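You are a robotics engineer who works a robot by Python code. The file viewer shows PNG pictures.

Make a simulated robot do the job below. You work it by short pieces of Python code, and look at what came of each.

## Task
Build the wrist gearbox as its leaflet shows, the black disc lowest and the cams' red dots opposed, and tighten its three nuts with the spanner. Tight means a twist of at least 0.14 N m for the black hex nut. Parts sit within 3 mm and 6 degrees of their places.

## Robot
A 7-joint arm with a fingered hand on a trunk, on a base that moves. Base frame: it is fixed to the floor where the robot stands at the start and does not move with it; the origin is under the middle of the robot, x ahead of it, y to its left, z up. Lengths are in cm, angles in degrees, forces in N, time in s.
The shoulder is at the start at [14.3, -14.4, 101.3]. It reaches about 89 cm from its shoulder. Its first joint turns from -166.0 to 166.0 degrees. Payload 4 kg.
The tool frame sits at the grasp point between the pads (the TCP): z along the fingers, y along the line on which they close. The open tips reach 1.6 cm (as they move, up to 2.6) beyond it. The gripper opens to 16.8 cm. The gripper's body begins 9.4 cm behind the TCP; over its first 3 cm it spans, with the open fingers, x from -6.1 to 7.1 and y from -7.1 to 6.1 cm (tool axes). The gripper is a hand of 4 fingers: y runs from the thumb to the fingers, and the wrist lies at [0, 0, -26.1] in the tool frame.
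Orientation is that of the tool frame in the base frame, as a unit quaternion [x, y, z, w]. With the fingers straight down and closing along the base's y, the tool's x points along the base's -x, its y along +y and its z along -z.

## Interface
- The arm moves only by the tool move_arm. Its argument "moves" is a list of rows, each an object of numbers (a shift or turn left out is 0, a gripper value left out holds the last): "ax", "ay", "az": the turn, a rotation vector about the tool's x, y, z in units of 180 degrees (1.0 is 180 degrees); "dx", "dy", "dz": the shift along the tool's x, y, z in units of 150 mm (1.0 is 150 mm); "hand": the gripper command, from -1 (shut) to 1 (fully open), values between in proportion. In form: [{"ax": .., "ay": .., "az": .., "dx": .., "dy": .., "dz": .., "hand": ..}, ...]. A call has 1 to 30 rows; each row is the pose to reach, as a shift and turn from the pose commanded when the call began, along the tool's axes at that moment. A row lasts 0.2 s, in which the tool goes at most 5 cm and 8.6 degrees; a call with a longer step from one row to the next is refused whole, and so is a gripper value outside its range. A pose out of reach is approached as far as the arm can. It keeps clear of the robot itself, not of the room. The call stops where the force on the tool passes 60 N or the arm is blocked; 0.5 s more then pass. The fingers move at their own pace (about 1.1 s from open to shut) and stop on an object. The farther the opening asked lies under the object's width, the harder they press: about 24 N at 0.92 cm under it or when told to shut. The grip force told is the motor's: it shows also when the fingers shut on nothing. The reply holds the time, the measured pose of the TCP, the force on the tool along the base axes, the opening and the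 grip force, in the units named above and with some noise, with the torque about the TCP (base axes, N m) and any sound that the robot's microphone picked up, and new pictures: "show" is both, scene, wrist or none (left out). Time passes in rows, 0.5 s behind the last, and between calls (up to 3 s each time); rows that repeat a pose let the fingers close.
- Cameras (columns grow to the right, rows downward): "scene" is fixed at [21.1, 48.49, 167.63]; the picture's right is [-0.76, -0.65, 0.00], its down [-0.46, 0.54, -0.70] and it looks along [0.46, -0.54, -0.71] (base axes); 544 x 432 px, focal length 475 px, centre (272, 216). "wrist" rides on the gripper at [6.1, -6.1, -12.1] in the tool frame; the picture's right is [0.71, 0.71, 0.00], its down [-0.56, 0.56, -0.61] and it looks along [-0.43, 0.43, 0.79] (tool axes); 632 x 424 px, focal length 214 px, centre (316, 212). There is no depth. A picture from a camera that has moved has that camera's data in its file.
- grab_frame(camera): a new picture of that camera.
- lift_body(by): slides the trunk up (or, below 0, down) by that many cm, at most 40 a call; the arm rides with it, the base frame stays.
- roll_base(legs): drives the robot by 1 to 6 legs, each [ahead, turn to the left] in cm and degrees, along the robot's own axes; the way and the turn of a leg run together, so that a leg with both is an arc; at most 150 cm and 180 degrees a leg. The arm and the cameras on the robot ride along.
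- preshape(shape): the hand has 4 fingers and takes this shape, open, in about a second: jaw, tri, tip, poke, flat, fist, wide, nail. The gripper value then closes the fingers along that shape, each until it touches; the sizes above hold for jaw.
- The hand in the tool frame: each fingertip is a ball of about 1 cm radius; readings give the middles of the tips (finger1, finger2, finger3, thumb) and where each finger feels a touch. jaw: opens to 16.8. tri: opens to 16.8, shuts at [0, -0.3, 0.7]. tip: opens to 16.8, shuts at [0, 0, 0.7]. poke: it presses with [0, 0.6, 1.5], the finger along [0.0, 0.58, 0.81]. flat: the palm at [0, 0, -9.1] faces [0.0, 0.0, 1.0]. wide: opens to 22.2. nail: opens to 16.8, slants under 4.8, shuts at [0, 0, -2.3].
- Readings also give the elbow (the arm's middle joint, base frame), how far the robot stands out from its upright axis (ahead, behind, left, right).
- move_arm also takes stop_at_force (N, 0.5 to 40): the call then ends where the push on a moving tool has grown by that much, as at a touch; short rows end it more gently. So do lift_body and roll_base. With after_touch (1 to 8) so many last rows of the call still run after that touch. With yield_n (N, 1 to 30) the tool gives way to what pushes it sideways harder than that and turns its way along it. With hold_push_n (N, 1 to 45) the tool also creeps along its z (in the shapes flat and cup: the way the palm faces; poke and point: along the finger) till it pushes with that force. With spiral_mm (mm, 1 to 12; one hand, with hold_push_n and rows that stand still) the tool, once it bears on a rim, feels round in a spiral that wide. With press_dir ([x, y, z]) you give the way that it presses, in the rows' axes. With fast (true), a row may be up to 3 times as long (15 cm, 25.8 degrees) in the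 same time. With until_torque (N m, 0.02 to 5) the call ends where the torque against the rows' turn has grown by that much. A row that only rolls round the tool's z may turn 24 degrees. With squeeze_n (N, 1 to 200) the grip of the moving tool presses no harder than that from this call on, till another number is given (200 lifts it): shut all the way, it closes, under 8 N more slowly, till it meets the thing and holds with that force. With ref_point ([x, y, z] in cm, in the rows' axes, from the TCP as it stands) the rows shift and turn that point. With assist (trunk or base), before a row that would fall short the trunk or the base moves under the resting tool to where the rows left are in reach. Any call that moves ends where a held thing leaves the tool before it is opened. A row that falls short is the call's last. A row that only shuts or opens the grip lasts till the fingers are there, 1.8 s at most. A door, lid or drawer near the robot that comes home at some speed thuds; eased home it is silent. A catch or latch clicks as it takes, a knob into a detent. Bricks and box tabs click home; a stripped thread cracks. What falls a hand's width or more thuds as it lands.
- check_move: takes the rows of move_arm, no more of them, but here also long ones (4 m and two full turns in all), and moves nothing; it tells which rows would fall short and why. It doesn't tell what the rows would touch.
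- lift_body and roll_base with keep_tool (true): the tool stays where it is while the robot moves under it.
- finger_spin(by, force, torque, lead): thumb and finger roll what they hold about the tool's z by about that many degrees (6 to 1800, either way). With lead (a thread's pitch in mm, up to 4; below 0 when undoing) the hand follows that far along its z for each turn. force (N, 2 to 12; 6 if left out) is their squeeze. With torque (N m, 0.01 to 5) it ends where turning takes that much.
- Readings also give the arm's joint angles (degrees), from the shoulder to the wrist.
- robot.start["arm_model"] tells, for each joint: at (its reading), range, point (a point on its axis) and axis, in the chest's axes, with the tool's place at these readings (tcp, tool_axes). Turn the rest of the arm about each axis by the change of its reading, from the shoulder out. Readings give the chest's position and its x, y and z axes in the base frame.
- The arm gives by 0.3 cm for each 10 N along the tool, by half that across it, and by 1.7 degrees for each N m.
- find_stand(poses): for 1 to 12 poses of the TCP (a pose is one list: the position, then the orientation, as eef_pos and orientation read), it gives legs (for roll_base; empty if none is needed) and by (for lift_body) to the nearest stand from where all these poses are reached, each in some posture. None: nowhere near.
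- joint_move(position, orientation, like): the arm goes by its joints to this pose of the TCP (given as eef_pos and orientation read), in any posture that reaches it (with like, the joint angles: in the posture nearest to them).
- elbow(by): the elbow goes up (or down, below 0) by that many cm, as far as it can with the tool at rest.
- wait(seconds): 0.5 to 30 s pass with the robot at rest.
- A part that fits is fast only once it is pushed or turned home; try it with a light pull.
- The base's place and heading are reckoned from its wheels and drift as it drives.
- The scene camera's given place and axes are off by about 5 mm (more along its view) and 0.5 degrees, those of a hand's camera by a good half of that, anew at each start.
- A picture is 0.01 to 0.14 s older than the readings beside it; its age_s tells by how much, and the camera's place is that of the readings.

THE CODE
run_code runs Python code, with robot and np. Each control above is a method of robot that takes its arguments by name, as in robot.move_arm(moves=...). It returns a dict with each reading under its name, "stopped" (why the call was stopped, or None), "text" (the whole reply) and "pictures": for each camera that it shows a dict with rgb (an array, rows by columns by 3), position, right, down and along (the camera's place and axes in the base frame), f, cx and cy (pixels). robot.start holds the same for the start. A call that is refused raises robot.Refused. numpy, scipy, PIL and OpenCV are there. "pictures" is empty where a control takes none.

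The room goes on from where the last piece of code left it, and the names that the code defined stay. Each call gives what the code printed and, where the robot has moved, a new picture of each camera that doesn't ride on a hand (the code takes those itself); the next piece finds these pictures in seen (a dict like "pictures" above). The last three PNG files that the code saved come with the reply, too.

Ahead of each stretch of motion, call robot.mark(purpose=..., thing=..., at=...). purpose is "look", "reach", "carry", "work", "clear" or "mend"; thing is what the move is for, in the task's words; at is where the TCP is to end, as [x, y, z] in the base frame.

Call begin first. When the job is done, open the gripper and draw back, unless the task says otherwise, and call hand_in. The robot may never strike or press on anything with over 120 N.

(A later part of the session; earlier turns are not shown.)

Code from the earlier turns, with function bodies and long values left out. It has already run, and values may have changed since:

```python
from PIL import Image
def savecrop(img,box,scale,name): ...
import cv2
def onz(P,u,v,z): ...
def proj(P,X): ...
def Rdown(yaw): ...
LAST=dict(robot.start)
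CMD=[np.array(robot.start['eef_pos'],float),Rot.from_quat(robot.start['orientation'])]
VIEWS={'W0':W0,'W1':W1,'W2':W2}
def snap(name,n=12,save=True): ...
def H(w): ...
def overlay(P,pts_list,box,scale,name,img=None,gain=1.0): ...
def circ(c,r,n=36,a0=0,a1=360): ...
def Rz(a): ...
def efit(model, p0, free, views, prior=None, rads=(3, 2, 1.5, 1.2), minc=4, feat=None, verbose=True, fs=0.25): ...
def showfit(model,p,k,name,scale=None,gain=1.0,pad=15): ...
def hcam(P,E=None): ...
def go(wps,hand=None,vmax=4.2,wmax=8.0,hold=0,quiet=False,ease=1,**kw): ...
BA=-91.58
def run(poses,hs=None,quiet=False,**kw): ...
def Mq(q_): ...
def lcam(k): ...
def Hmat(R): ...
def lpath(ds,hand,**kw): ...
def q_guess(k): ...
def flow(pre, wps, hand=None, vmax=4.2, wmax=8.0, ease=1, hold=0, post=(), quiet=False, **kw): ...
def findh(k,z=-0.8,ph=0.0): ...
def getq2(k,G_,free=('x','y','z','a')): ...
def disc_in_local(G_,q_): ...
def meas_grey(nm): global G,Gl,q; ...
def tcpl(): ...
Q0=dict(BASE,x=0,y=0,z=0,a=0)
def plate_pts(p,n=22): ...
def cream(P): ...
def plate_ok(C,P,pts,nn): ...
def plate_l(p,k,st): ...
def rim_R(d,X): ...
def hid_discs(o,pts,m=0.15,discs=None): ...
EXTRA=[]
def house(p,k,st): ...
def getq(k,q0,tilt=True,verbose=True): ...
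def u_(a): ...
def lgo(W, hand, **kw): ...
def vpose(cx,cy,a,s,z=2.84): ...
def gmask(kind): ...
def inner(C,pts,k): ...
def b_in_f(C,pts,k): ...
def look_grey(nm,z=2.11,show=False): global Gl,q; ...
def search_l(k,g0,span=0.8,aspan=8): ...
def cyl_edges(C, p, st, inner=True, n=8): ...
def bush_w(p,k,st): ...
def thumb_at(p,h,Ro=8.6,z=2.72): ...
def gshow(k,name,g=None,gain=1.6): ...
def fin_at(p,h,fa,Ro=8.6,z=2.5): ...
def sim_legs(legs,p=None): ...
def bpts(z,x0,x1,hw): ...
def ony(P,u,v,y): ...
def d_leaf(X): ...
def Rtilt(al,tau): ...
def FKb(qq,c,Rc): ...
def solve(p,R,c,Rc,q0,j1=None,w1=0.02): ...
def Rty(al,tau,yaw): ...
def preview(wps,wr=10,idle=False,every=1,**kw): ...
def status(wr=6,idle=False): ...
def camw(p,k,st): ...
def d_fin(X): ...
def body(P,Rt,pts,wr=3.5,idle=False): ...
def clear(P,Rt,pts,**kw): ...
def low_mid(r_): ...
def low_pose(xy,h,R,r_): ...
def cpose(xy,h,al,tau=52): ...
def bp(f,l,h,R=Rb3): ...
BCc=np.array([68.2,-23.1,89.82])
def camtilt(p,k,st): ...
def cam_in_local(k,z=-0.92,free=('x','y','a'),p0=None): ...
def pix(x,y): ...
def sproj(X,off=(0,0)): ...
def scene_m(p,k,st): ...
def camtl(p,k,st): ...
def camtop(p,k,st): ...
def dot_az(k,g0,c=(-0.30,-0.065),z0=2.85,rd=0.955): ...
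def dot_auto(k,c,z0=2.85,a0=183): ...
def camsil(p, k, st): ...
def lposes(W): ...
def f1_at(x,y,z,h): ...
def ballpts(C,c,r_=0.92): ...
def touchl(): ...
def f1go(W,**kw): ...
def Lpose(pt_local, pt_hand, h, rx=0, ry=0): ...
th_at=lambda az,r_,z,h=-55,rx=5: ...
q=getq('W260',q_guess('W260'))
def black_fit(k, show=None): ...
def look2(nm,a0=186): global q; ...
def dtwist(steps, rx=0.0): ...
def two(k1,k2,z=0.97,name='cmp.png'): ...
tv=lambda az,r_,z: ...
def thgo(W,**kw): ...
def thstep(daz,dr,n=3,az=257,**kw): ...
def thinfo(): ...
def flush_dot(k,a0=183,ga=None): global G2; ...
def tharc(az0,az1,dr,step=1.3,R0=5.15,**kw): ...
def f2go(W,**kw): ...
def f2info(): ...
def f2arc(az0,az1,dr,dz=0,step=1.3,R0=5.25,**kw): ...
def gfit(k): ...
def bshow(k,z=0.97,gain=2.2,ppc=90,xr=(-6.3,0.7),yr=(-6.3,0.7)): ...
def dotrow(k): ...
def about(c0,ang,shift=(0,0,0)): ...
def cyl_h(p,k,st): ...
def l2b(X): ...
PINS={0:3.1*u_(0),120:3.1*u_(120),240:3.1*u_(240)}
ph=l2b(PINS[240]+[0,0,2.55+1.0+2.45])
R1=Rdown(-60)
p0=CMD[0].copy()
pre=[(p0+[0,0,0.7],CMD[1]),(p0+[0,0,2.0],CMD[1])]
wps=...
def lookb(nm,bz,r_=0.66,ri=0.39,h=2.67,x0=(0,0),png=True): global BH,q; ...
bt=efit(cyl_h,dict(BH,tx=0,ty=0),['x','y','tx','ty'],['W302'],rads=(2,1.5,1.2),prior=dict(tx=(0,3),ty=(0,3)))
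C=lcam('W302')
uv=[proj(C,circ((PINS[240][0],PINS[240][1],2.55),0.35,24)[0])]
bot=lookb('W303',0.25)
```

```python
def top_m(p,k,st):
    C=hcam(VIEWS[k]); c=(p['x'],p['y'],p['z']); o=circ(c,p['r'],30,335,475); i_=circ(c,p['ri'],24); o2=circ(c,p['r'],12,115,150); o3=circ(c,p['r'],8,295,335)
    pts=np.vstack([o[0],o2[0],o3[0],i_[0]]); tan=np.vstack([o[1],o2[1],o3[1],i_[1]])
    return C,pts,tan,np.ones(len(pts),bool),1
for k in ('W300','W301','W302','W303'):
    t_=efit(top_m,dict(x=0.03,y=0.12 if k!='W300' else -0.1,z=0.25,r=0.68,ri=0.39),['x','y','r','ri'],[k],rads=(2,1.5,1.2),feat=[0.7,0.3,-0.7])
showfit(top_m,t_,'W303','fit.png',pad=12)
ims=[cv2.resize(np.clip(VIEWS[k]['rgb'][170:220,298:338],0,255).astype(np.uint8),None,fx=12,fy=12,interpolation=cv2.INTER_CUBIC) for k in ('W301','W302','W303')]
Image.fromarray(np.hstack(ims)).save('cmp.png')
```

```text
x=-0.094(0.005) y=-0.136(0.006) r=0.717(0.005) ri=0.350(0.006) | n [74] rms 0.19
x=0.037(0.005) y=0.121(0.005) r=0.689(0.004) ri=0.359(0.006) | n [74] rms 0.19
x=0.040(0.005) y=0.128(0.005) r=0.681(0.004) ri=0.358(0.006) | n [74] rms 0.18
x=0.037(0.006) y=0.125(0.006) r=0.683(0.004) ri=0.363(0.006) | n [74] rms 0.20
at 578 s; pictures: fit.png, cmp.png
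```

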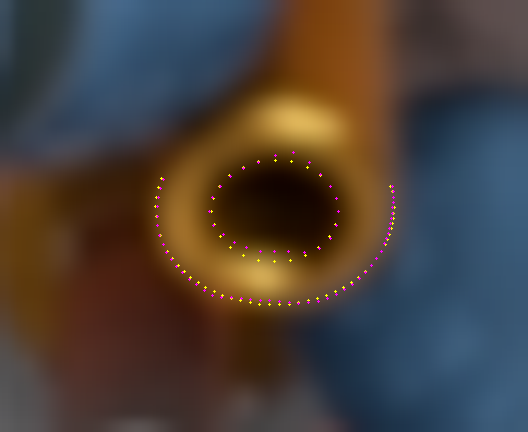

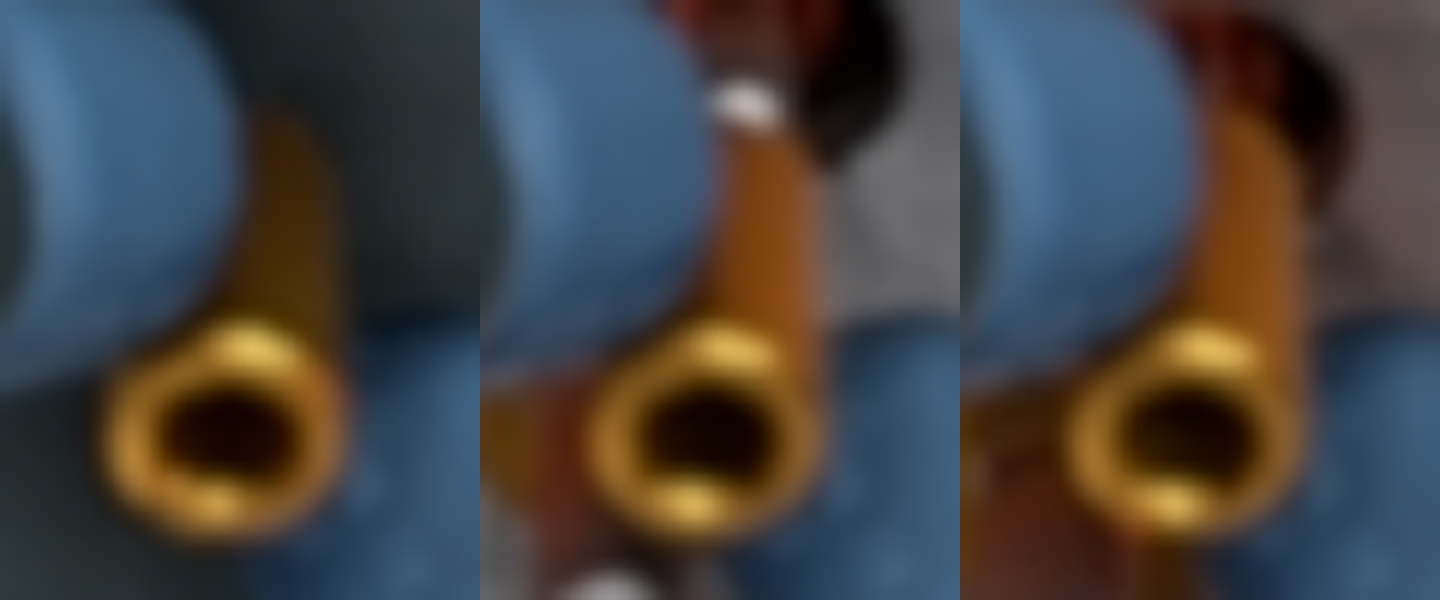

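```python
def lookb(nm,bz,h=2.67,x0=(0.04,0.12),png=True,tgt=None):
    global q,BH
    P=snap(nm,16,save=False); q=getq(nm,q_guess(nm),verbose=False)
    BH=efit(top_m,dict(x=x0[0],y=x0[1],z=bz,r=0.68,ri=0.36),['x','y','r','ri'],[nm],rads=(2.5,2,1.5,1.2),feat=[0.7,0.3,-0.7])
    bot=Mq(q).T@(np.array([BH['x'],BH['y'],BH['z']-h])-[q['x'],q['y'],q['z']])
    print('tcp local',tcpl().round(3),'h %.1f'%-q['a'],'tilt %.1f %.1f'%(q['tx'],q['ty']),'bottom local',bot.round(3),'' if tgt is None else 'off %s'%(bot[:2]-tgt[:2]).round(3))
    if png: savecrop(P['rgb'],(266,120,366,220),9,'crop.png')
    return bot
r=lpath([(0.11,0.06,0),(0.11,0.06,-0.1),(0.11,0.06,-0.2),(0.11,0.06,-0.3),(0.11,0.06,-0.4),(0.11,0.06,-0.5)],-1,stop_at_force=2)
bot=lookb('W304',0.25,tgt=PINS[240])
```

```text
t 579.8 pos [65.63, -21.37, 94.56] yaw -59.9 tilt 0.2 F [-0.9, 0.3, -0.7] T [0.04, 0.03, -0.01] w 1.05 ff 7.9 stop None q [-5.4, -61.3, 11.2, 111.9, -0.3, 56.8, 35.3]
    touch: [-, [0.04, 0.66, 0.65], -, [-0.05, -0.67, 0.56]]
    joints allow a turn about the tool's z of: [140.0, -210.0]
    stops so far: 2, the hardest at 87 N
   tips [[9.86, 0.03, 0.46], [0.0, 1.36, 0.62], [-9.78, 0.01, 0.57], [0.07, -1.31, 0.61]]
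W304 cam in tool [  6.19  -6.07 -12.01] by cmd [  6.17  -6.05 -12.08] tips [[9.86, 0.03, 0.46], [0.0, 1.36, 0.62], [-9.78, 0.01, 0.57], [0.07, -1.31, 0.61]]
x=0.083(0.005) y=0.096(0.006) r=0.695(0.004) ri=0.345(0.006) | n [74] rms 0.23
tcp local [-1.41 -2.7   4.73] h 31.6 tilt 0.0 -0.2 bottom local [-1.4  -2.58  2.31] off [0.15 0.1 ]
at 580 s; pictures: scene, crop.png
```

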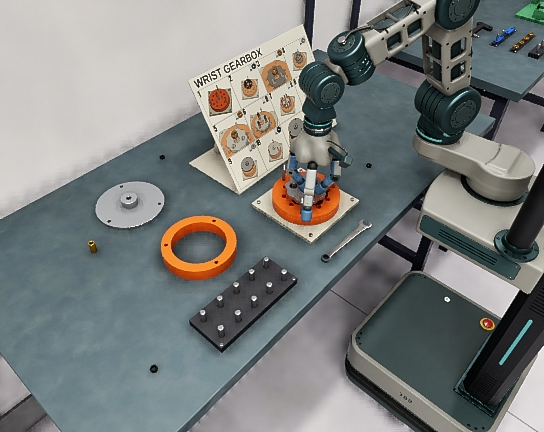

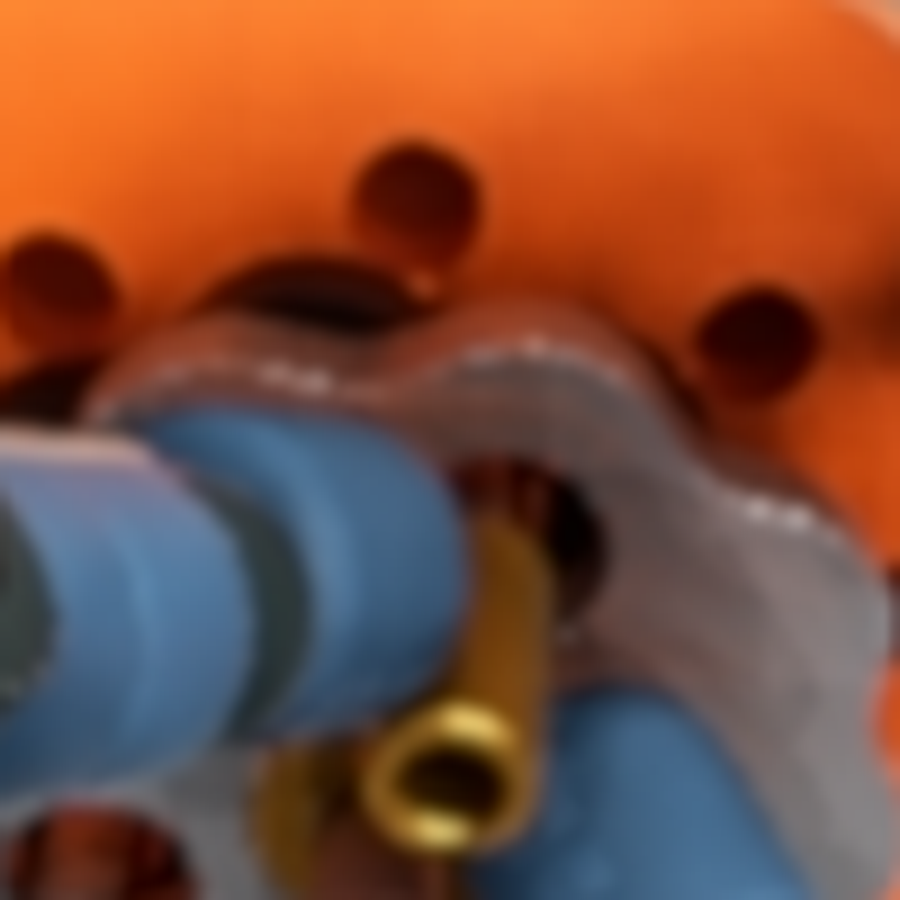

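```python
r=lpath([(-0.07,-0.05,-0.08),(-0.1,-0.07,-0.2),(-0.1,-0.07,-0.35),(-0.1,-0.07,-0.5),(-0.1,-0.07,-0.65),(-0.1,-0.07,-0.75)],-1,stop_at_force=2.5)
bot=lookb('W305',0.25,tgt=PINS[240])
```

```text
t 581.4 pos [65.67, -21.35, 93.75] yaw -59.9 tilt 0.2 F [-0.7, 0.4, -0.2] T [0.0, 0.03, 0.02] w 1.05 ff 8.1 stop None q [-5.4, -61.4, 12.1, 112.6, -0.3, 55.3, 35.4]
    touch: [-, [0.01, 0.71, 0.66], -, [0.06, -0.59, 0.68]]
    joints allow a turn about the tool's z of: [140.0, -210.0]
    stops so far: 2, the hardest at 87 N
   tips [[9.86, 0.03, 0.46], [0.0, 1.36, 0.62], [-9.78, 0.01, 0.57], [0.07, -1.31, 0.61]]
W305 cam in tool [  6.22  -6.16 -12.05] by cmd [  6.08  -6.09 -12.06] tips [[9.86, 0.03, 0.46], [0.0, 1.36, 0.62], [-9.78, 0.01, 0.57], [0.07, -1.31, 0.61]]
x=0.070(0.006) y=0.122(0.006) r=0.685(0.004) ri=0.366(0.006) | n [74] rms 0.21
tcp local [-1.47 -2.77  3.96] h 31.6 tilt 0.0 -0.2 bottom local [-1.49 -2.64  1.54] off [0.06 0.05]
at 581 s; pictures: scene, crop.png
```

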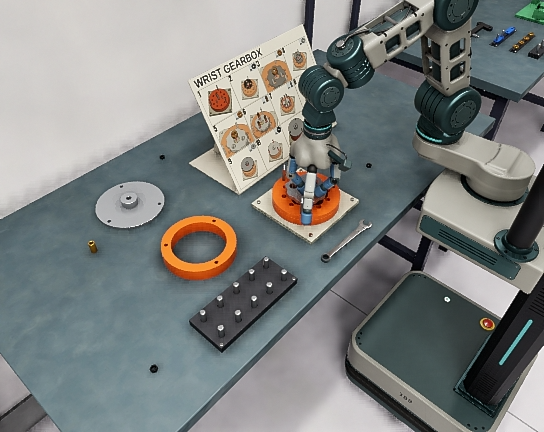

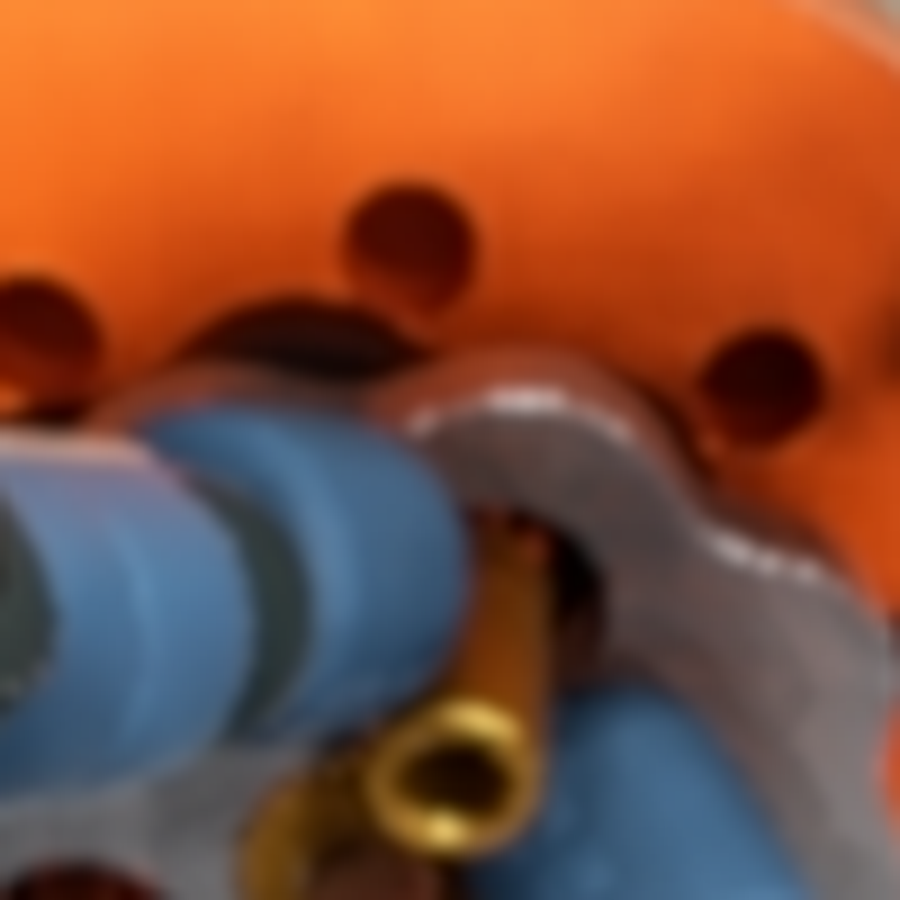

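```python
robot.mark(purpose='clear',thing='bush',at=list(map(float,CMD[0]+[0,0,2.0])))
r=lpath([(0,0,0),(0,0,0),(0,0,0.3),(0,0,1.2),(0,0,2.0)],[H(2.2),H(2.8),H(2.8),H(2.8),H(2.8)])
P=snap('W306',16,save=False); q=getq('W306',q_guess('W306'),verbose=False); savecrop(P['rgb'],(266,130,386,250),8,'crop.png')
def seated(k,c,z0,r_=0.68,ri=0.36):
    x=np.array([q['x'],q['y'],q['z']])+Mq(q)@np.array([c[0],c[1],z0])
    t_=efit(top_m,dict(x=x[0],y=x[1],z=x[2],r=r_,ri=ri),['x','y'],[k],rads=(6,4,2.5,1.5,1.2),feat=[0.7,0.3,-0.7]); C=lcam(k)
    X=Mq(q).T@(np.array([t_['x'],t_['y'],t_['z']])-[q['x'],q['y'],q['z']]); v=X-C['position']; s=(np.array(c[:2])-C['position'][:2])@v[:2]/(v[:2]@v[:2]); Y=C['position']+s*v
    print('top on the axis at z %.2f, side miss %.2f'%(Y[2],np.linalg.norm(Y[:2]-c[:2]))); return t_
t_=seated('W306',PINS[240],2.67); showfit(top_m,t_,'W306','fit.png',pad=15)
```

```text
t 583.6 pos [65.75, -21.3, 95.88] yaw -59.9 tilt 0.2 F [0.3, -0.2, 0.7] T [0.02, 0.02, -0.01] w 2.83 ff 0.1 stop None q [-5.8, -60.9, 10.0, 110.9, -0.3, 59.0, 35.4]
    joints allow a turn about the tool's z of: [140.0, -210.0]
    stops so far: 2, the hardest at 87 N
   tips [[12.41, -0.02, -1.15], [0.06, 2.31, 0.57], [-12.4, -0.03, -1.26], [0.03, -2.29, 0.63]]
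W306 cam in tool [  6.22  -6.1  -11.94] by cmd [  6.08  -5.97 -12.06] tips [[12.41, -0.02, -1.15], [0.06, 2.31, 0.57], [-12.4, -0.03, -1.26], [0.03, -2.29, 0.63]]
x=0.032(0.007) y=0.119(0.006) | n [69] rms 0.28
top on the axis at z 2.73, side miss 0.05
at 584 s; pictures: scene, crop.png, fit.png
```

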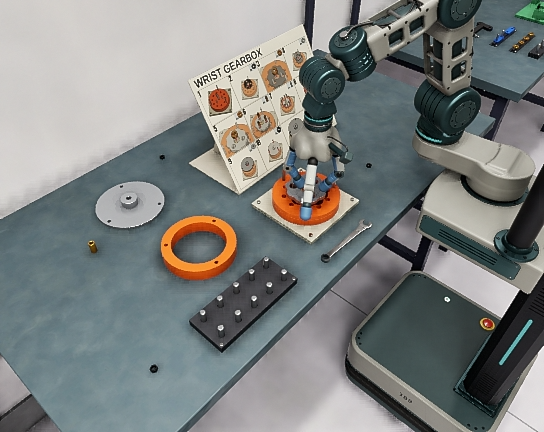

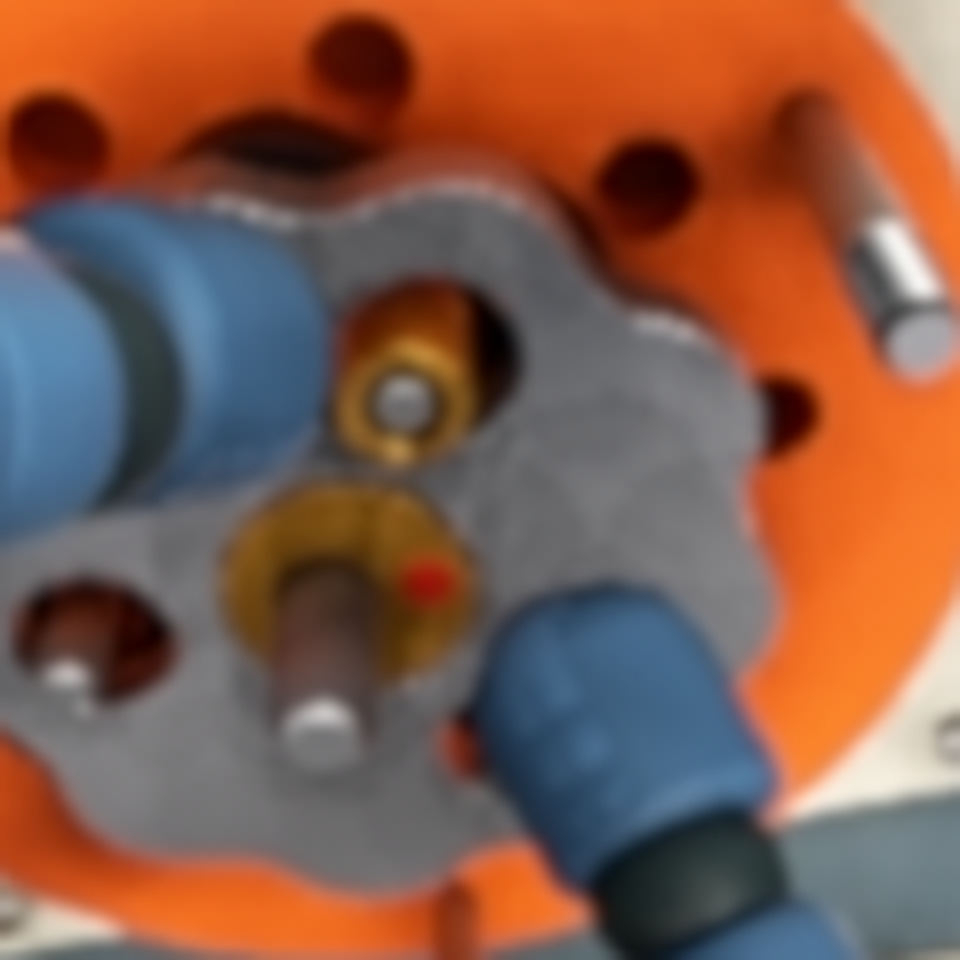

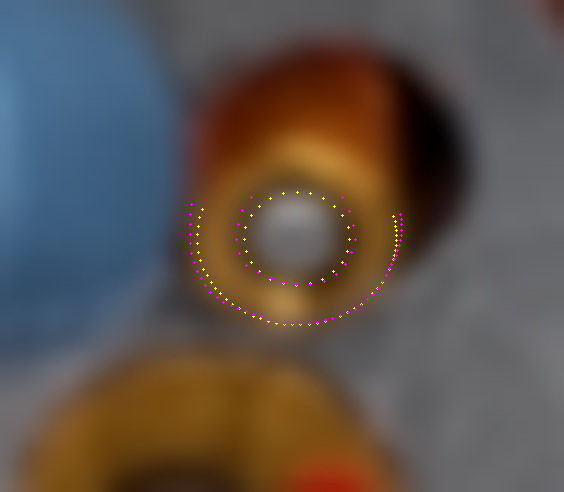

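```python
EXTRA.append((PINS[240][0],PINS[240][1],0.8,0,2.75))
wps=[(np.array([66.0,-23.0,98.4]),Rdown(-57)),(np.array([70.0,-48,98.6]),Rdown(-35)),(np.array([78.0,-67,98.0]),Rdown(-10)),(np.array([94.0,-70.3,95.0]),Rdown(-5)),(np.array([98.13,-69.87,92.3]),Rdown(-5))]
preview(wps,wr=10,idle=True,every=2)
```

```text
[ 65.9 -22.6  97.1] [ -6. -60.   7. 112.  -0.  61.  32.] e 0.00 clr 13.8 idle wall 44.7 low 97.3
[ 67.1 -30.1  98.5] [ -6. -51.  -6. 124.  -0.  62.  16.] e 0.00 clr 12.3 idle wall 42.1 low 98.7
[ 68.5 -38.3  98.5] [ -6. -36. -18. 135.  -0.  63.  -7.] e 0.00 clr 10.2 idle wall 39.6 low 98.7
[ 69.8 -46.5  98.6] [ -6. -14. -25. 140.  -0.  65. -35.] e 0.00 clr 8.1 idle wall 37.2 low 98.8
[ 72.7 -54.3  98.4] [ -6.   8. -20. 137.  -0.  63. -67.] e 0.00 clr 5.4 idle wall 33.4 low 98.6
[ 75.9 -62.   98.2] [ -6.  24.  -9. 127.  -0.  62. -94.] e 0.00 clr 7.6 idle wall 29.3 low 98.4
[ 80.8 -67.6  97.5] [  -6.   31.    6.  113.   -0.   62. -107.] e 0.00 clr 7.3 knuckle wall 24.1 low 97.7
[ 88.8 -69.2  96. ] [  -6.   28.   23.   92.   -0.   65. -107.] e 0.00 clr 3.5 knuckle wall 16.0 low 96.2
[ 96.4 -70.1  93.4] [  -6.   25.   42.   67.   -0.   71. -106.] e 0.00 clr 7.0 lobe wall 8.4 low 93.6
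at 584 s; pictures: none, as the robot has not moved
```

```python
robot.mark(purpose='reach',thing='bush',at=[98.13,-69.87,88.55])
wps=[(np.array([66.0,-23.0,98.4]),Rdown(-57)),(np.array([69.5,-48,98.6]),Rdown(-35)),(np.array([77.0,-68,98.0]),Rdown(-10)),(np.array([93.0,-71.5,95.0]),Rdown(-5)),(np.array([98.13,-69.87,92.3]),Rdown(-5))]
r=flow([],wps,hand=H(3.0),vmax=4.6)
def findb(nm,ztop,x0=(0,0),rads=(8,5,3,2,1.5,1.2),png=True):
    P=snap(nm,12,save=False); zt=ztop-(CMD[0][2]+LAST['eef_pos'][2])/2
    C=hcam(P); img=P['rgb'].astype(float); gold=np.clip(np.minimum(img[...,0],img[...,1]*1.4)-img[...,2]*1.3,0,None); gold=cv2.GaussianBlur(gold,(0,0),3.5)
    u0,v0=proj(C,np.array([x0[0],x0[1],zt])); win=gold[int(v0)-25:int(v0)+25,int(u0)-25:int(u0)+25]; iv,iu=np.unravel_index(win.argmax(),win.shape); X=onz(C,int(u0)-25+iu,int(v0)-25+iv,zt)
    t_=efit(top_m,dict(x=X[0],y=X[1],z=zt,r=0.69,ri=0.355),['x','y'],[nm],rads=rads[2:],feat=[0.7,0.3,-0.7])
    if png: showfit(top_m,t_,nm,'fit.png',pad=30)
    print('base',(CMD[0]+Hmat(CMD[1])@np.array([t_['x'],t_['y'],zt])).round(2),'zt %.2f'%zt); return t_
b=findb('W307',88.62)
```

```text
t 587.6 pos [98.0, -70.12, 91.89] yaw -4.8 tilt 0.5 F [0.5, 0.8, 0.2] T [0.01, -0.05, -0.02] w 3.1 ff 0.0 stop None q [31.6, -25.2, 47.8, 59.9, 0.2, 72.7, -93.3]
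    joints allow a turn about the tool's z of: [280.0, -80.0]
    stops so far: 2, the hardest at 87 N
W307 cam in tool [  6.14  -5.89 -12.08] by cmd [  6.13  -6.19 -11.71] tips [[12.41, -0.02, -1.15], [0.0, 2.39, 0.63], [-12.4, -0.03, -1.26], [0.04, -2.44, 0.75]]
x=-0.190(0.008) y=0.106(0.009) | n [47] rms 0.34
base [ 97.95 -69.75  88.82] zt -3.47
at 588 s; pictures: scene, fit.png
```

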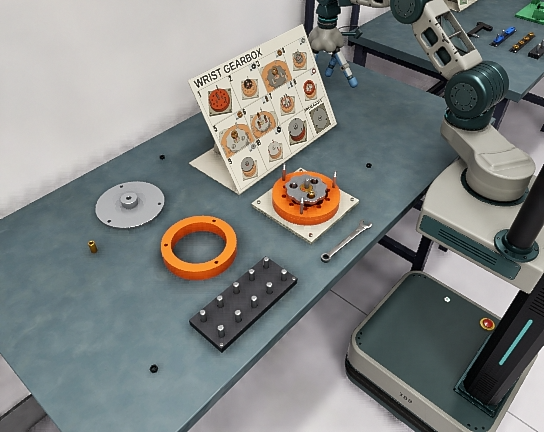

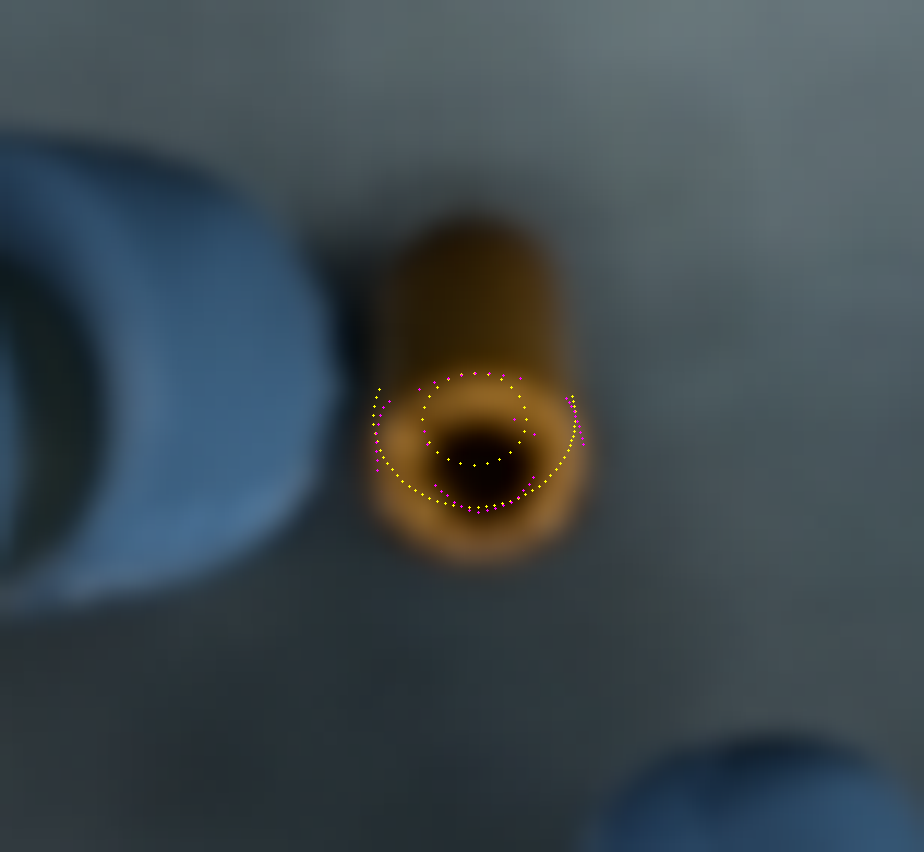

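```python
def ringsearch(k,zt,x0=(0,0),span=1.2):
    C=hcam(VIEWS[k]); img=VIEWS[k]['rgb'].astype(np.float32); g=img[...,0]-img[...,2]*0.8; best=None
    xs=np.arange(-span,span,0.05); X,Y=np.meshgrid(xs+x0[0],xs+x0[1]); c=np.stack([X,Y,np.full_like(X,zt)],-1); sc=0
    for r_,w in ((0.0,-0.5),(0.15,-0.5),(0.53,1.3),(0.9,-0.3)):
        for a in np.arange(0,360,22.5):
            uv=proj(C,c+r_*u_(a)).astype(np.float32); sc=sc+w*cv2.remap(g,uv[...,0],uv[...,1],cv2.INTER_LINEAR)
    i=np.unravel_index(sc.argmax(),sc.shape); return X[i],Y[i]
def fitb(k,zt,x0=(0,0),png=True):
    x,y=ringsearch(k,zt,x0); t_=efit(top_m,dict(x=x,y=y,z=zt,r=0.69,ri=0.355),['x','y','r','ri'],[k],rads=(1.5,1.2),feat=[0.7,0.3,-0.7])
    if png: showfit(top_m,t_,k,'fit.png',pad=30)
    return t_
def tcp_now():
    P=VIEWS[list(VIEWS)[-1]]; return (np.array(LAST['eef_pos'])+P['position']-CMD[1].apply([6.15,-6.08,-12.03]))/2
print(tcp_now()); b=fitb('W307',88.62-tcp_now()[2]); print(tcp_now()+Hmat(CMD[1])@np.array([b['x'],b['y'],b['z']]))
```

```text
[ 98.07 -70.05  91.94]
x=-0.007(0.005) y=0.344(0.006) r=0.714(0.005) ri=0.325(0.006) | n [74] rms 0.13
[ 98.09 -69.71  88.62]
at 588 s; pictures: fit.png
```

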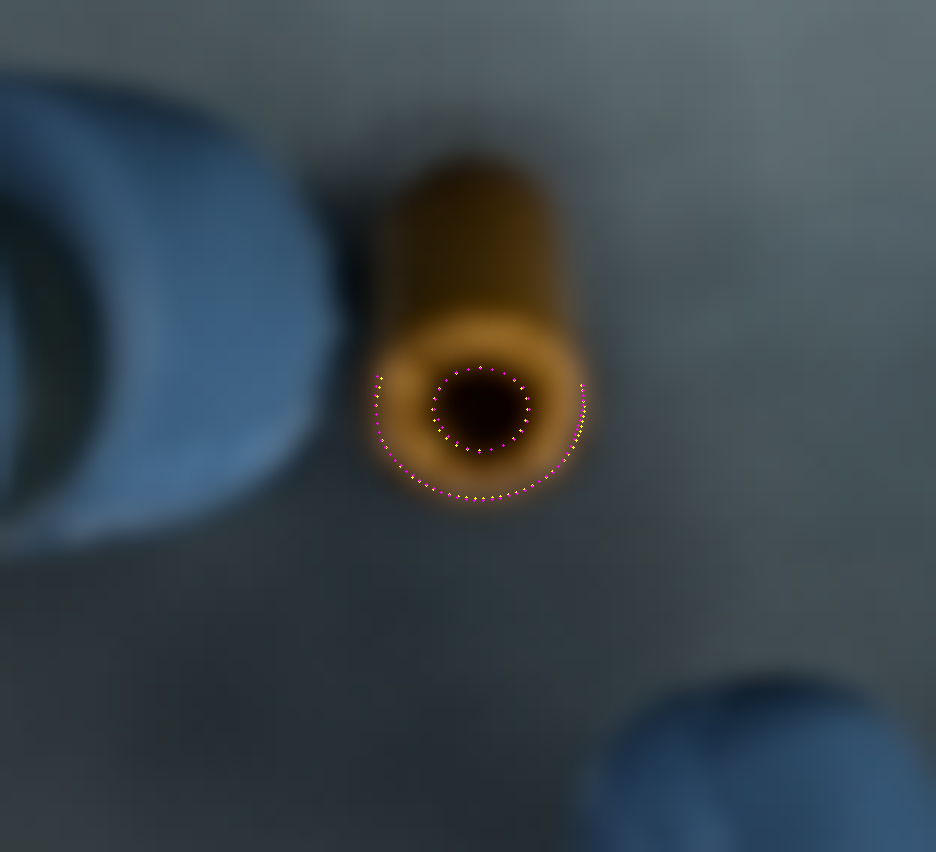

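```python
pg=np.array([98.06,-69.78,88.62])
r=go([(pg+[0,0,1.9],CMD[1]),(pg,CMD[1])],hand=None,vmax=1.9)
P=snap('W308',12,save=False); print(tcp_now()); b=fitb('W308',88.62-tcp_now()[2])
```

```text
t 588.7 pos [98.04, -69.77, 88.46] yaw -4.9 tilt 0.4 F [0.5, -0.9, 1.1] T [-0.01, -0.02, -0.01] w 3.1 ff 0.2 stop None q [32.1, -26.2, 50.2, 62.9, 0.2, 67.2, -92.9]
    joints allow a turn about the tool's z of: [270.0, -80.0]
    stops so far: 2, the hardest at 87 N
W308 cam in tool [  6.14  -6.09 -11.87] by cmd [  6.08  -6.06 -11.76] tips [[12.41, -0.02, -1.15], [0.0, 2.39, 0.63], [-12.4, -0.03, -1.26], [0.04, -2.44, 0.75]]
[ 98.08 -69.77  88.4 ]
x=-0.016(0.005) y=0.184(0.006) r=0.738(0.004) ri=0.345(0.006) | n [74] rms 0.17
at 589 s; pictures: scene, fit.png
```

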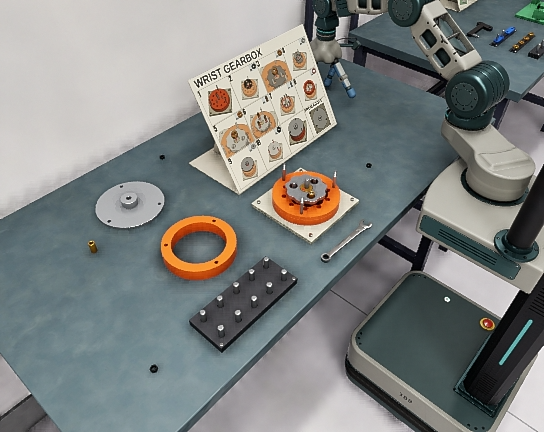

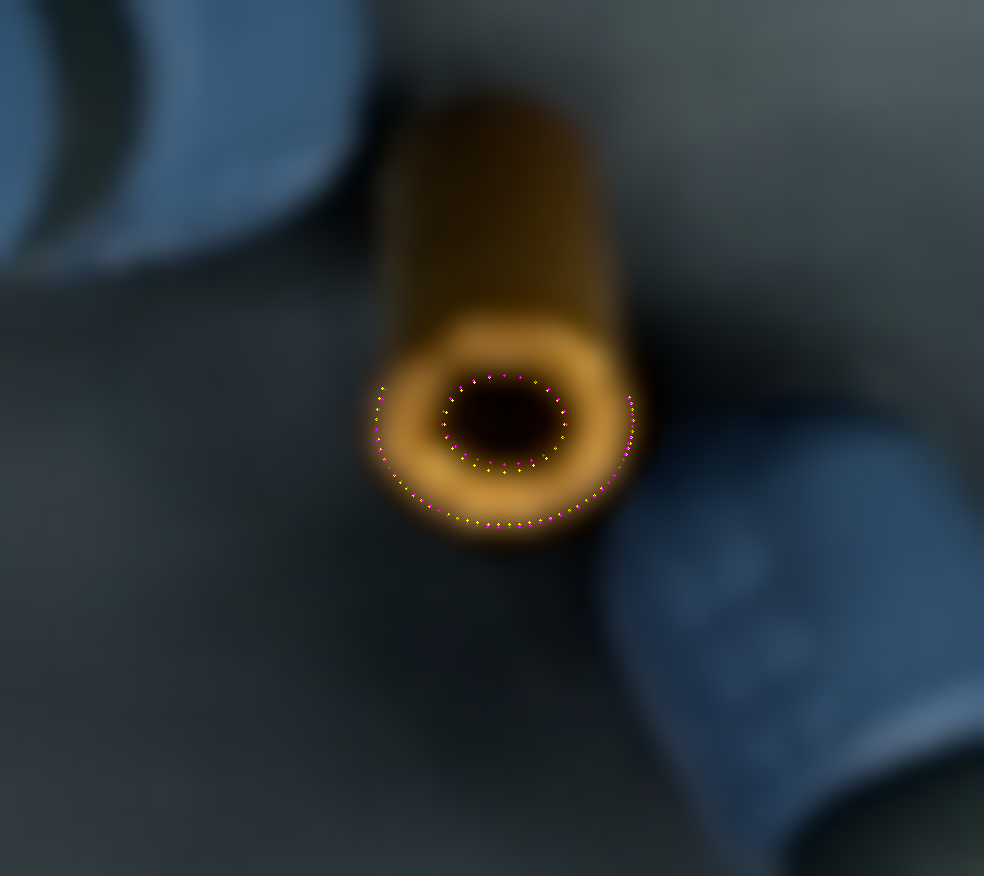

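```python
r=run([(CMD[0].copy(),CMD[1])]*3,[H(2.0),-1,-1],squeeze_n=8,quiet=True); print(LAST['grip_width'],LAST['finger_force'],LAST.get('touch'))
P=snap('W309',8,save=False); zb=88.62-tcp_now()[2]; print('top z in hand',zb); b=fitb('W309',zb,png=False)
assert 0.9<LAST['grip_width']<1.35
ph=l2b(PINS[120]+[-0.1,0.1,2.55+0.7+2.45]); print(ph)
robot.mark(purpose='carry',thing='bush',at=list(map(float,ph-[0,0,1.8])))
R1=Rdown(-5); p0=CMD[0].copy()
pre=[(p0+[0,0,0.7],CMD[1]),(p0+[-0.1,0,2.0],CMD[1])]
wps=[(np.array([93.0,-71.5,95.0]),R1),(np.array([76.0,-68,98.0]),Rdown(-12)),(np.array([67.0,-48,98.8]),Rdown(-20)),(np.array([ph[0]-1.2,ph[1]-2.5,98.6]),Rdown(-10)),(ph+[0,0,1.8],Rdown(-10)),(ph,Rdown(-10))]
preview(wps,wr=10,idle=True,every=3)
```

```text
0.98 7.9 [None, [0.03, 0.83, 0.65], None, [-0.07, -0.54, 0.55]]
W309 cam in tool [  6.15  -6.08 -11.87] by cmd [  6.08  -6.04 -11.76] tips [[11.02, 0.01, -0.16], [-0.05, 1.51, 0.6], [-10.94, -0.05, -0.06], [0.0, -1.27, 0.65]]
top z in hand 0.21500000000001762
x=0.017(0.006) y=0.313(0.006) r=0.708(0.005) ri=0.348(0.007) | n [74] rms 0.21
[ 71.03 -21.53  95.52]
[ 96.8 -70.2  90.2] [ 32. -26.  45.  68.  -0.  67. -93.] e 0.00 clr 7.9 lobe wall 7.9 low 90.4
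[ 87.4 -70.3  96. ] [ 32. -23.  20.  97.  -0.  63. -93.] e 0.00 clr 4.9 knuckle wall 17.4 low 96.2
[ 76.3 -67.1  97.9] [ 32. -26.  -5. 124.  -0.  61. -86.] e 0.00 clr 10.7 knuckle wall 28.7 low 98.1
[ 70.9 -56.6  98.5] [ 32. -50. -16. 133.  -0.  63. -57.] e 0.00 clr 6.3 idle wall 34.3 low 98.7
[ 67.3 -45.3  98.8] [ 32. -77. -10. 127.   0.  63. -28.] e 0.00 clr 8.9 idle wall 38.1 low 99.0
[ 68.7 -33.3  98.7] [ 32. -90.  11. 103.   0.  66. -20.] e 0.00 clr 7.4 idle wall 36.3 low 98.9
[ 70.6 -22.4  96.9] [ 32. -95.  35.  72.   0.  73. -19.] e 0.00 clr 4.7 idle wall 34.3 low 97.1
at 591 s; pictures: scene
```

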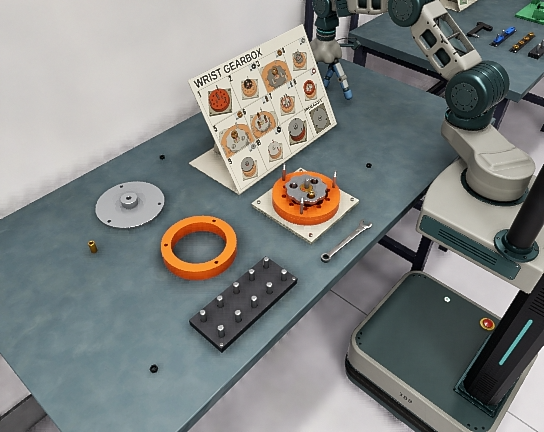

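```python
r=flow(pre,wps,hand=-1,vmax=4.4)
def lookb(nm,bz,h=2.67,png=True,tgt=None):
    global q,BH
    P=snap(nm,16,save=False); q=getq(nm,q_guess(nm),verbose=False); BH=fitb(nm,bz,png=False)
    bot=Mq(q).T@(np.array([BH['x'],BH['y'],BH['z']-h])-[q['x'],q['y'],q['z']])
    print('tcp local',tcpl().round(3),'h %.1f'%-q['a'],'tilt %.1f %.1f'%(q['tx'],q['ty']),'bottom local',bot.round(3),'' if tgt is None else 'off %s'%(bot[:2]-tgt[:2]).round(3))
    if png:
        C=hcam(P); pts,_,_=cyl_edges(C,dict(BH,h=h),None); L=[proj(C,pts)]
        if tgt is not None: L.append(proj(lcam(nm),circ((tgt[0],tgt[1],2.55),0.35,20)[0]))
        overlay(C,L,(286,150,356,220),13,'crop.png')
    return bot
bot=lookb('W310',0.25,tgt=PINS[120])
```

```text
t 595.6 pos [71.13, -21.51, 95.38] yaw -10.1 tilt 0.3 F [-0.4, -0.5, -1.1] T [-0.04, -0.03, -0.02] w 1.02 ff 8.1 stop None q [0.0, -60.2, 18.0, 100.9, -0.4, 61.1, -20.8]
    touch: [-, [0.02, 0.74, 0.53], -, [-0.02, -0.58, 0.6]]
    joints allow a turn about the tool's z of: [200.0, -150.0]
    stops so far: 2, the hardest at 87 N
W310 cam in tool [  6.11  -6.18 -11.89] by cmd [  5.97  -6.15 -11.77] tips [[9.72, -0.01, 0.51], [0.04, 1.39, 0.67], [-9.65, -0.01, 0.4], [0.0, -1.27, 0.65]]
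x=0.015(0.006) y=0.260(0.006) r=0.708(0.005) ri=0.349(0.005) | n [64] rms 0.22
tcp local [-1.35  2.76  5.48] h 81.2 tilt 0.2 -0.4 bottom local [-1.6   2.79  3.06] off [-0.05  0.11]
at 596 s; pictures: scene, crop.png
```

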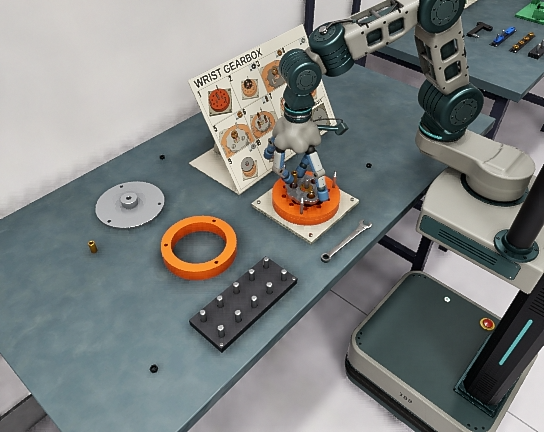

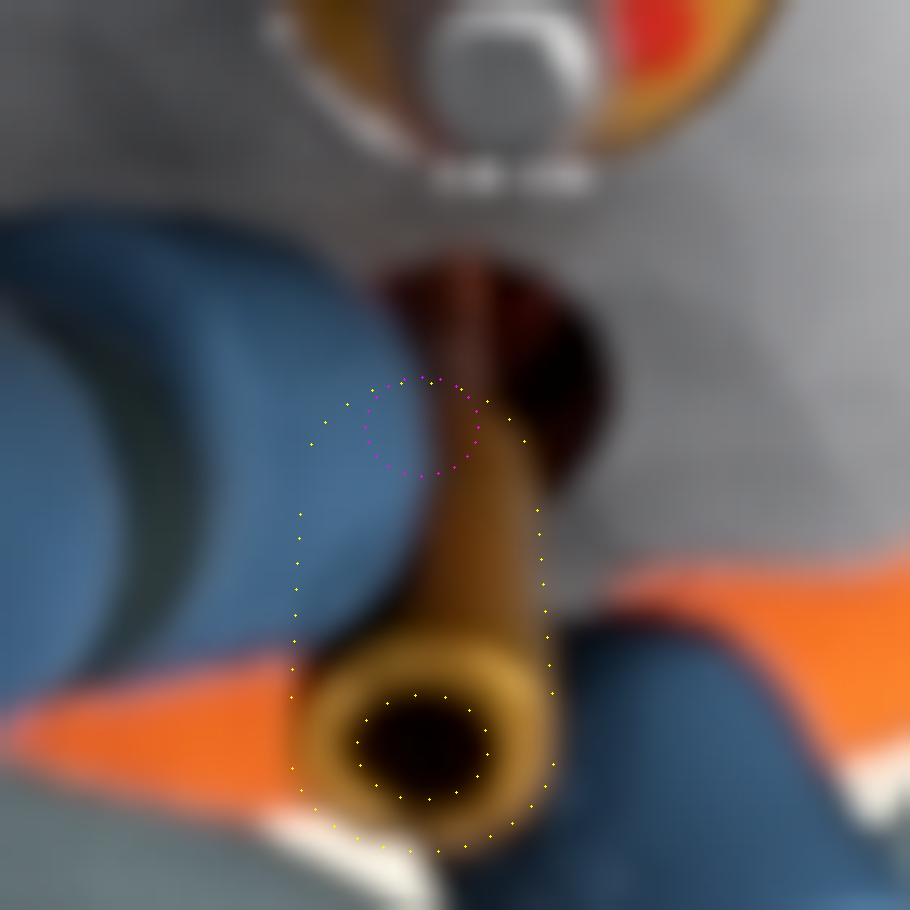

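```python
d=(0.04,-0.08)
r=lpath([(d[0],d[1],-z) for z in (0.2,0.4,0.52,0.64,0.76,0.88)],-1,stop_at_force=2)
bot=lookb('W311',0.25,tgt=PINS[120])
```

```text
t 597.1 pos [70.92, -21.58, 94.69] yaw -10.1 tilt 0.3 F [0.2, 0.4, 0.6] T [0.01, -0.04, 0.01] w 1.02 ff 7.9 stop None q [0.1, -60.5, 18.5, 101.7, -0.3, 59.8, -20.7]
    touch: [-, [-0.06, 0.73, 0.63], -, [-0.12, -0.5, 0.63]]
    joints allow a turn about the tool's z of: [200.0, -150.0]
    stops so far: 2, the hardest at 87 N
   tips [[9.72, -0.01, 0.51], [0.04, 1.39, 0.67], [-9.65, -0.01, 0.4], [-0.03, -1.25, 0.65]]
W311 cam in tool [  6.07  -6.08 -11.91] by cmd [  6.07  -6.11 -11.98] tips [[9.72, -0.01, 0.51], [0.04, 1.39, 0.67], [-9.65, -0.01, 0.4], [-0.03, -1.25, 0.65]]
x=0.041(0.006) y=0.254(0.005) r=0.721(0.005) ri=0.359(0.006) | n [68] rms 0.20
tcp local [-1.31  2.69  4.78] h 81.2 tilt 0.1 -0.4 bottom local [-1.55  2.75  2.36] off [-0.    0.07]
at 597 s; pictures: scene, crop.png
```

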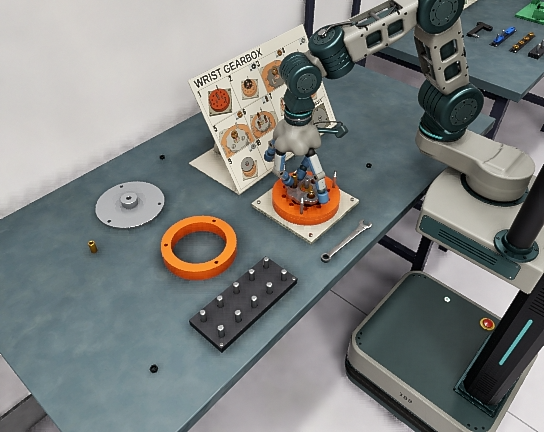

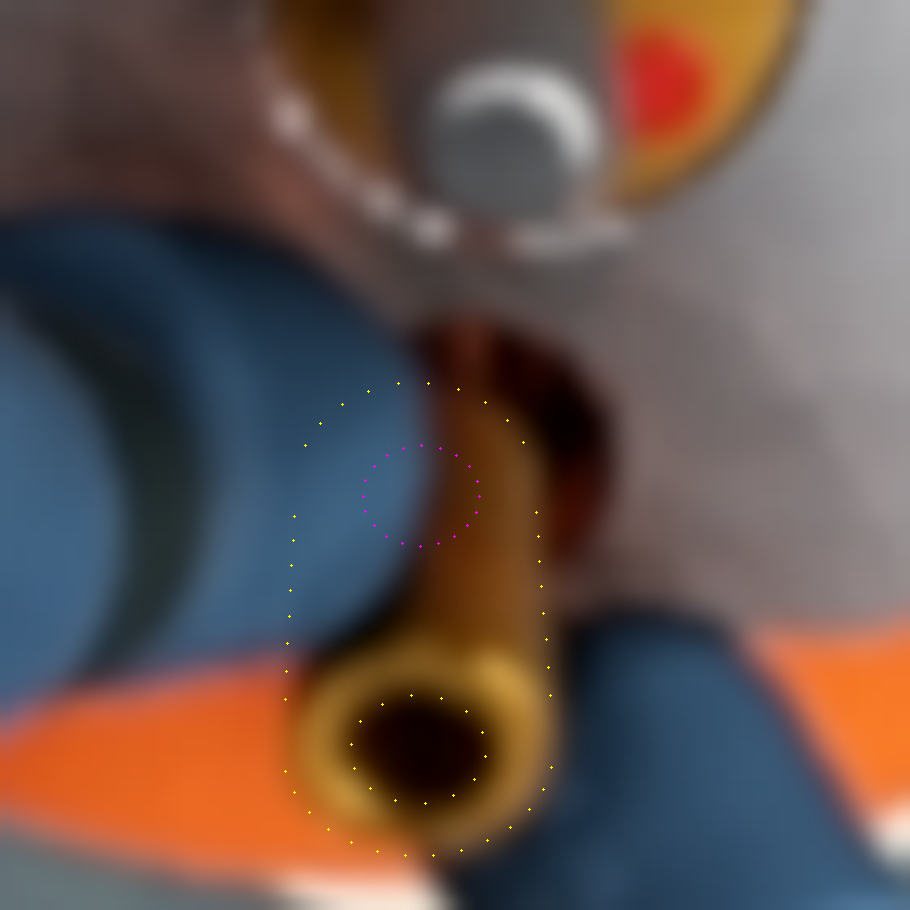

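```python
r=lpath([(0,-0.04,-z) for z in (0.15,0.3,0.48,0.66,0.82)],-1,stop_at_force=2.5)
bot=lookb('W312',0.25,tgt=PINS[120],png=False)
if not r['stopped'] and bot[2]<1.75:
    robot.mark(purpose='clear',thing='bush',at=list(map(float,CMD[0]+[0,0,2.0])))
    r=lpath([(0,0,0),(0,0,0),(0,0,0.3),(0,0,1.2),(0,0,2.0)],[H(2.2),H(2.8),H(2.8),H(2.8),H(2.8)])
    P=snap('W313',16,save=False); q=getq('W313',q_guess('W313'),verbose=False); savecrop(P['rgb'],(256,110,386,240),7,'crop.png')
    t_=seated('W313',PINS[120],2.67)
```

```text
t 598.5 pos [70.88, -21.63, 93.91] yaw -10.1 tilt 0.3 F [0.5, 1.1, 0.4] T [-0.01, -0.01, -0.02] w 1.02 ff 8.7 stop None q [0.3, -60.6, 19.2, 102.3, -0.3, 58.4, -20.7]
    touch: [-, [-0.01, 0.78, 0.65], -, [0.03, -0.48, 0.72]]
    joints allow a turn about the tool's z of: [200.0, -150.0]
    stops so far: 2, the hardest at 87 N
   tips [[9.72, -0.01, 0.51], [0.04, 1.39, 0.67], [-9.65, -0.01, 0.4], [0.04, -1.19, 0.63]]
W312 cam in tool [  6.11  -5.88 -11.95] by cmd [  6.1   -5.97 -12.06] tips [[9.72, -0.01, 0.51], [0.04, 1.39, 0.67], [-9.65, -0.01, 0.4], [0.04, -1.19, 0.63]]
x=0.050(0.006) y=0.247(0.007) r=0.721(0.005) ri=0.343(0.007) | n [71] rms 0.25
tcp local [-1.3   2.69  3.96] h 81.2 tilt 0.2 -0.3 bottom local [-1.53  2.76  1.54] off [0.02 0.08]
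t 600.7 pos [71.0, -21.56, 95.96] yaw -10.3 tilt 0.2 F [-0.4, 0.8, 0.3] T [0.04, 0.02, 0.03] w 2.74 ff 0.0 stop None q [-0.3, -60.0, 17.2, 100.8, -0.4, 61.9, -20.8]
    joints allow a turn about the tool's z of: [200.0, -150.0]
    stops so far: 2, the hardest at 87 N
   tips [[12.38, -0.03, -1.24], [-0.03, 2.28, 0.68], [-12.4, 0.07, -1.3], [0.06, -2.39, 0.66]]
W313 cam in tool [  5.99  -6.02 -11.88] by cmd [  5.93  -6.01 -12.  ] tips [[12.38, -0.03, -1.24], [-0.03, 2.28, 0.68], [-12.4, 0.07, -1.3], [0.06, -2.39, 0.66]]
x=-0.069(0.007) y=0.332(0.006) | n [69] rms 0.32
top on the axis at z 2.74, side miss 0.06
at 601 s; pictures: scene, crop.png
```

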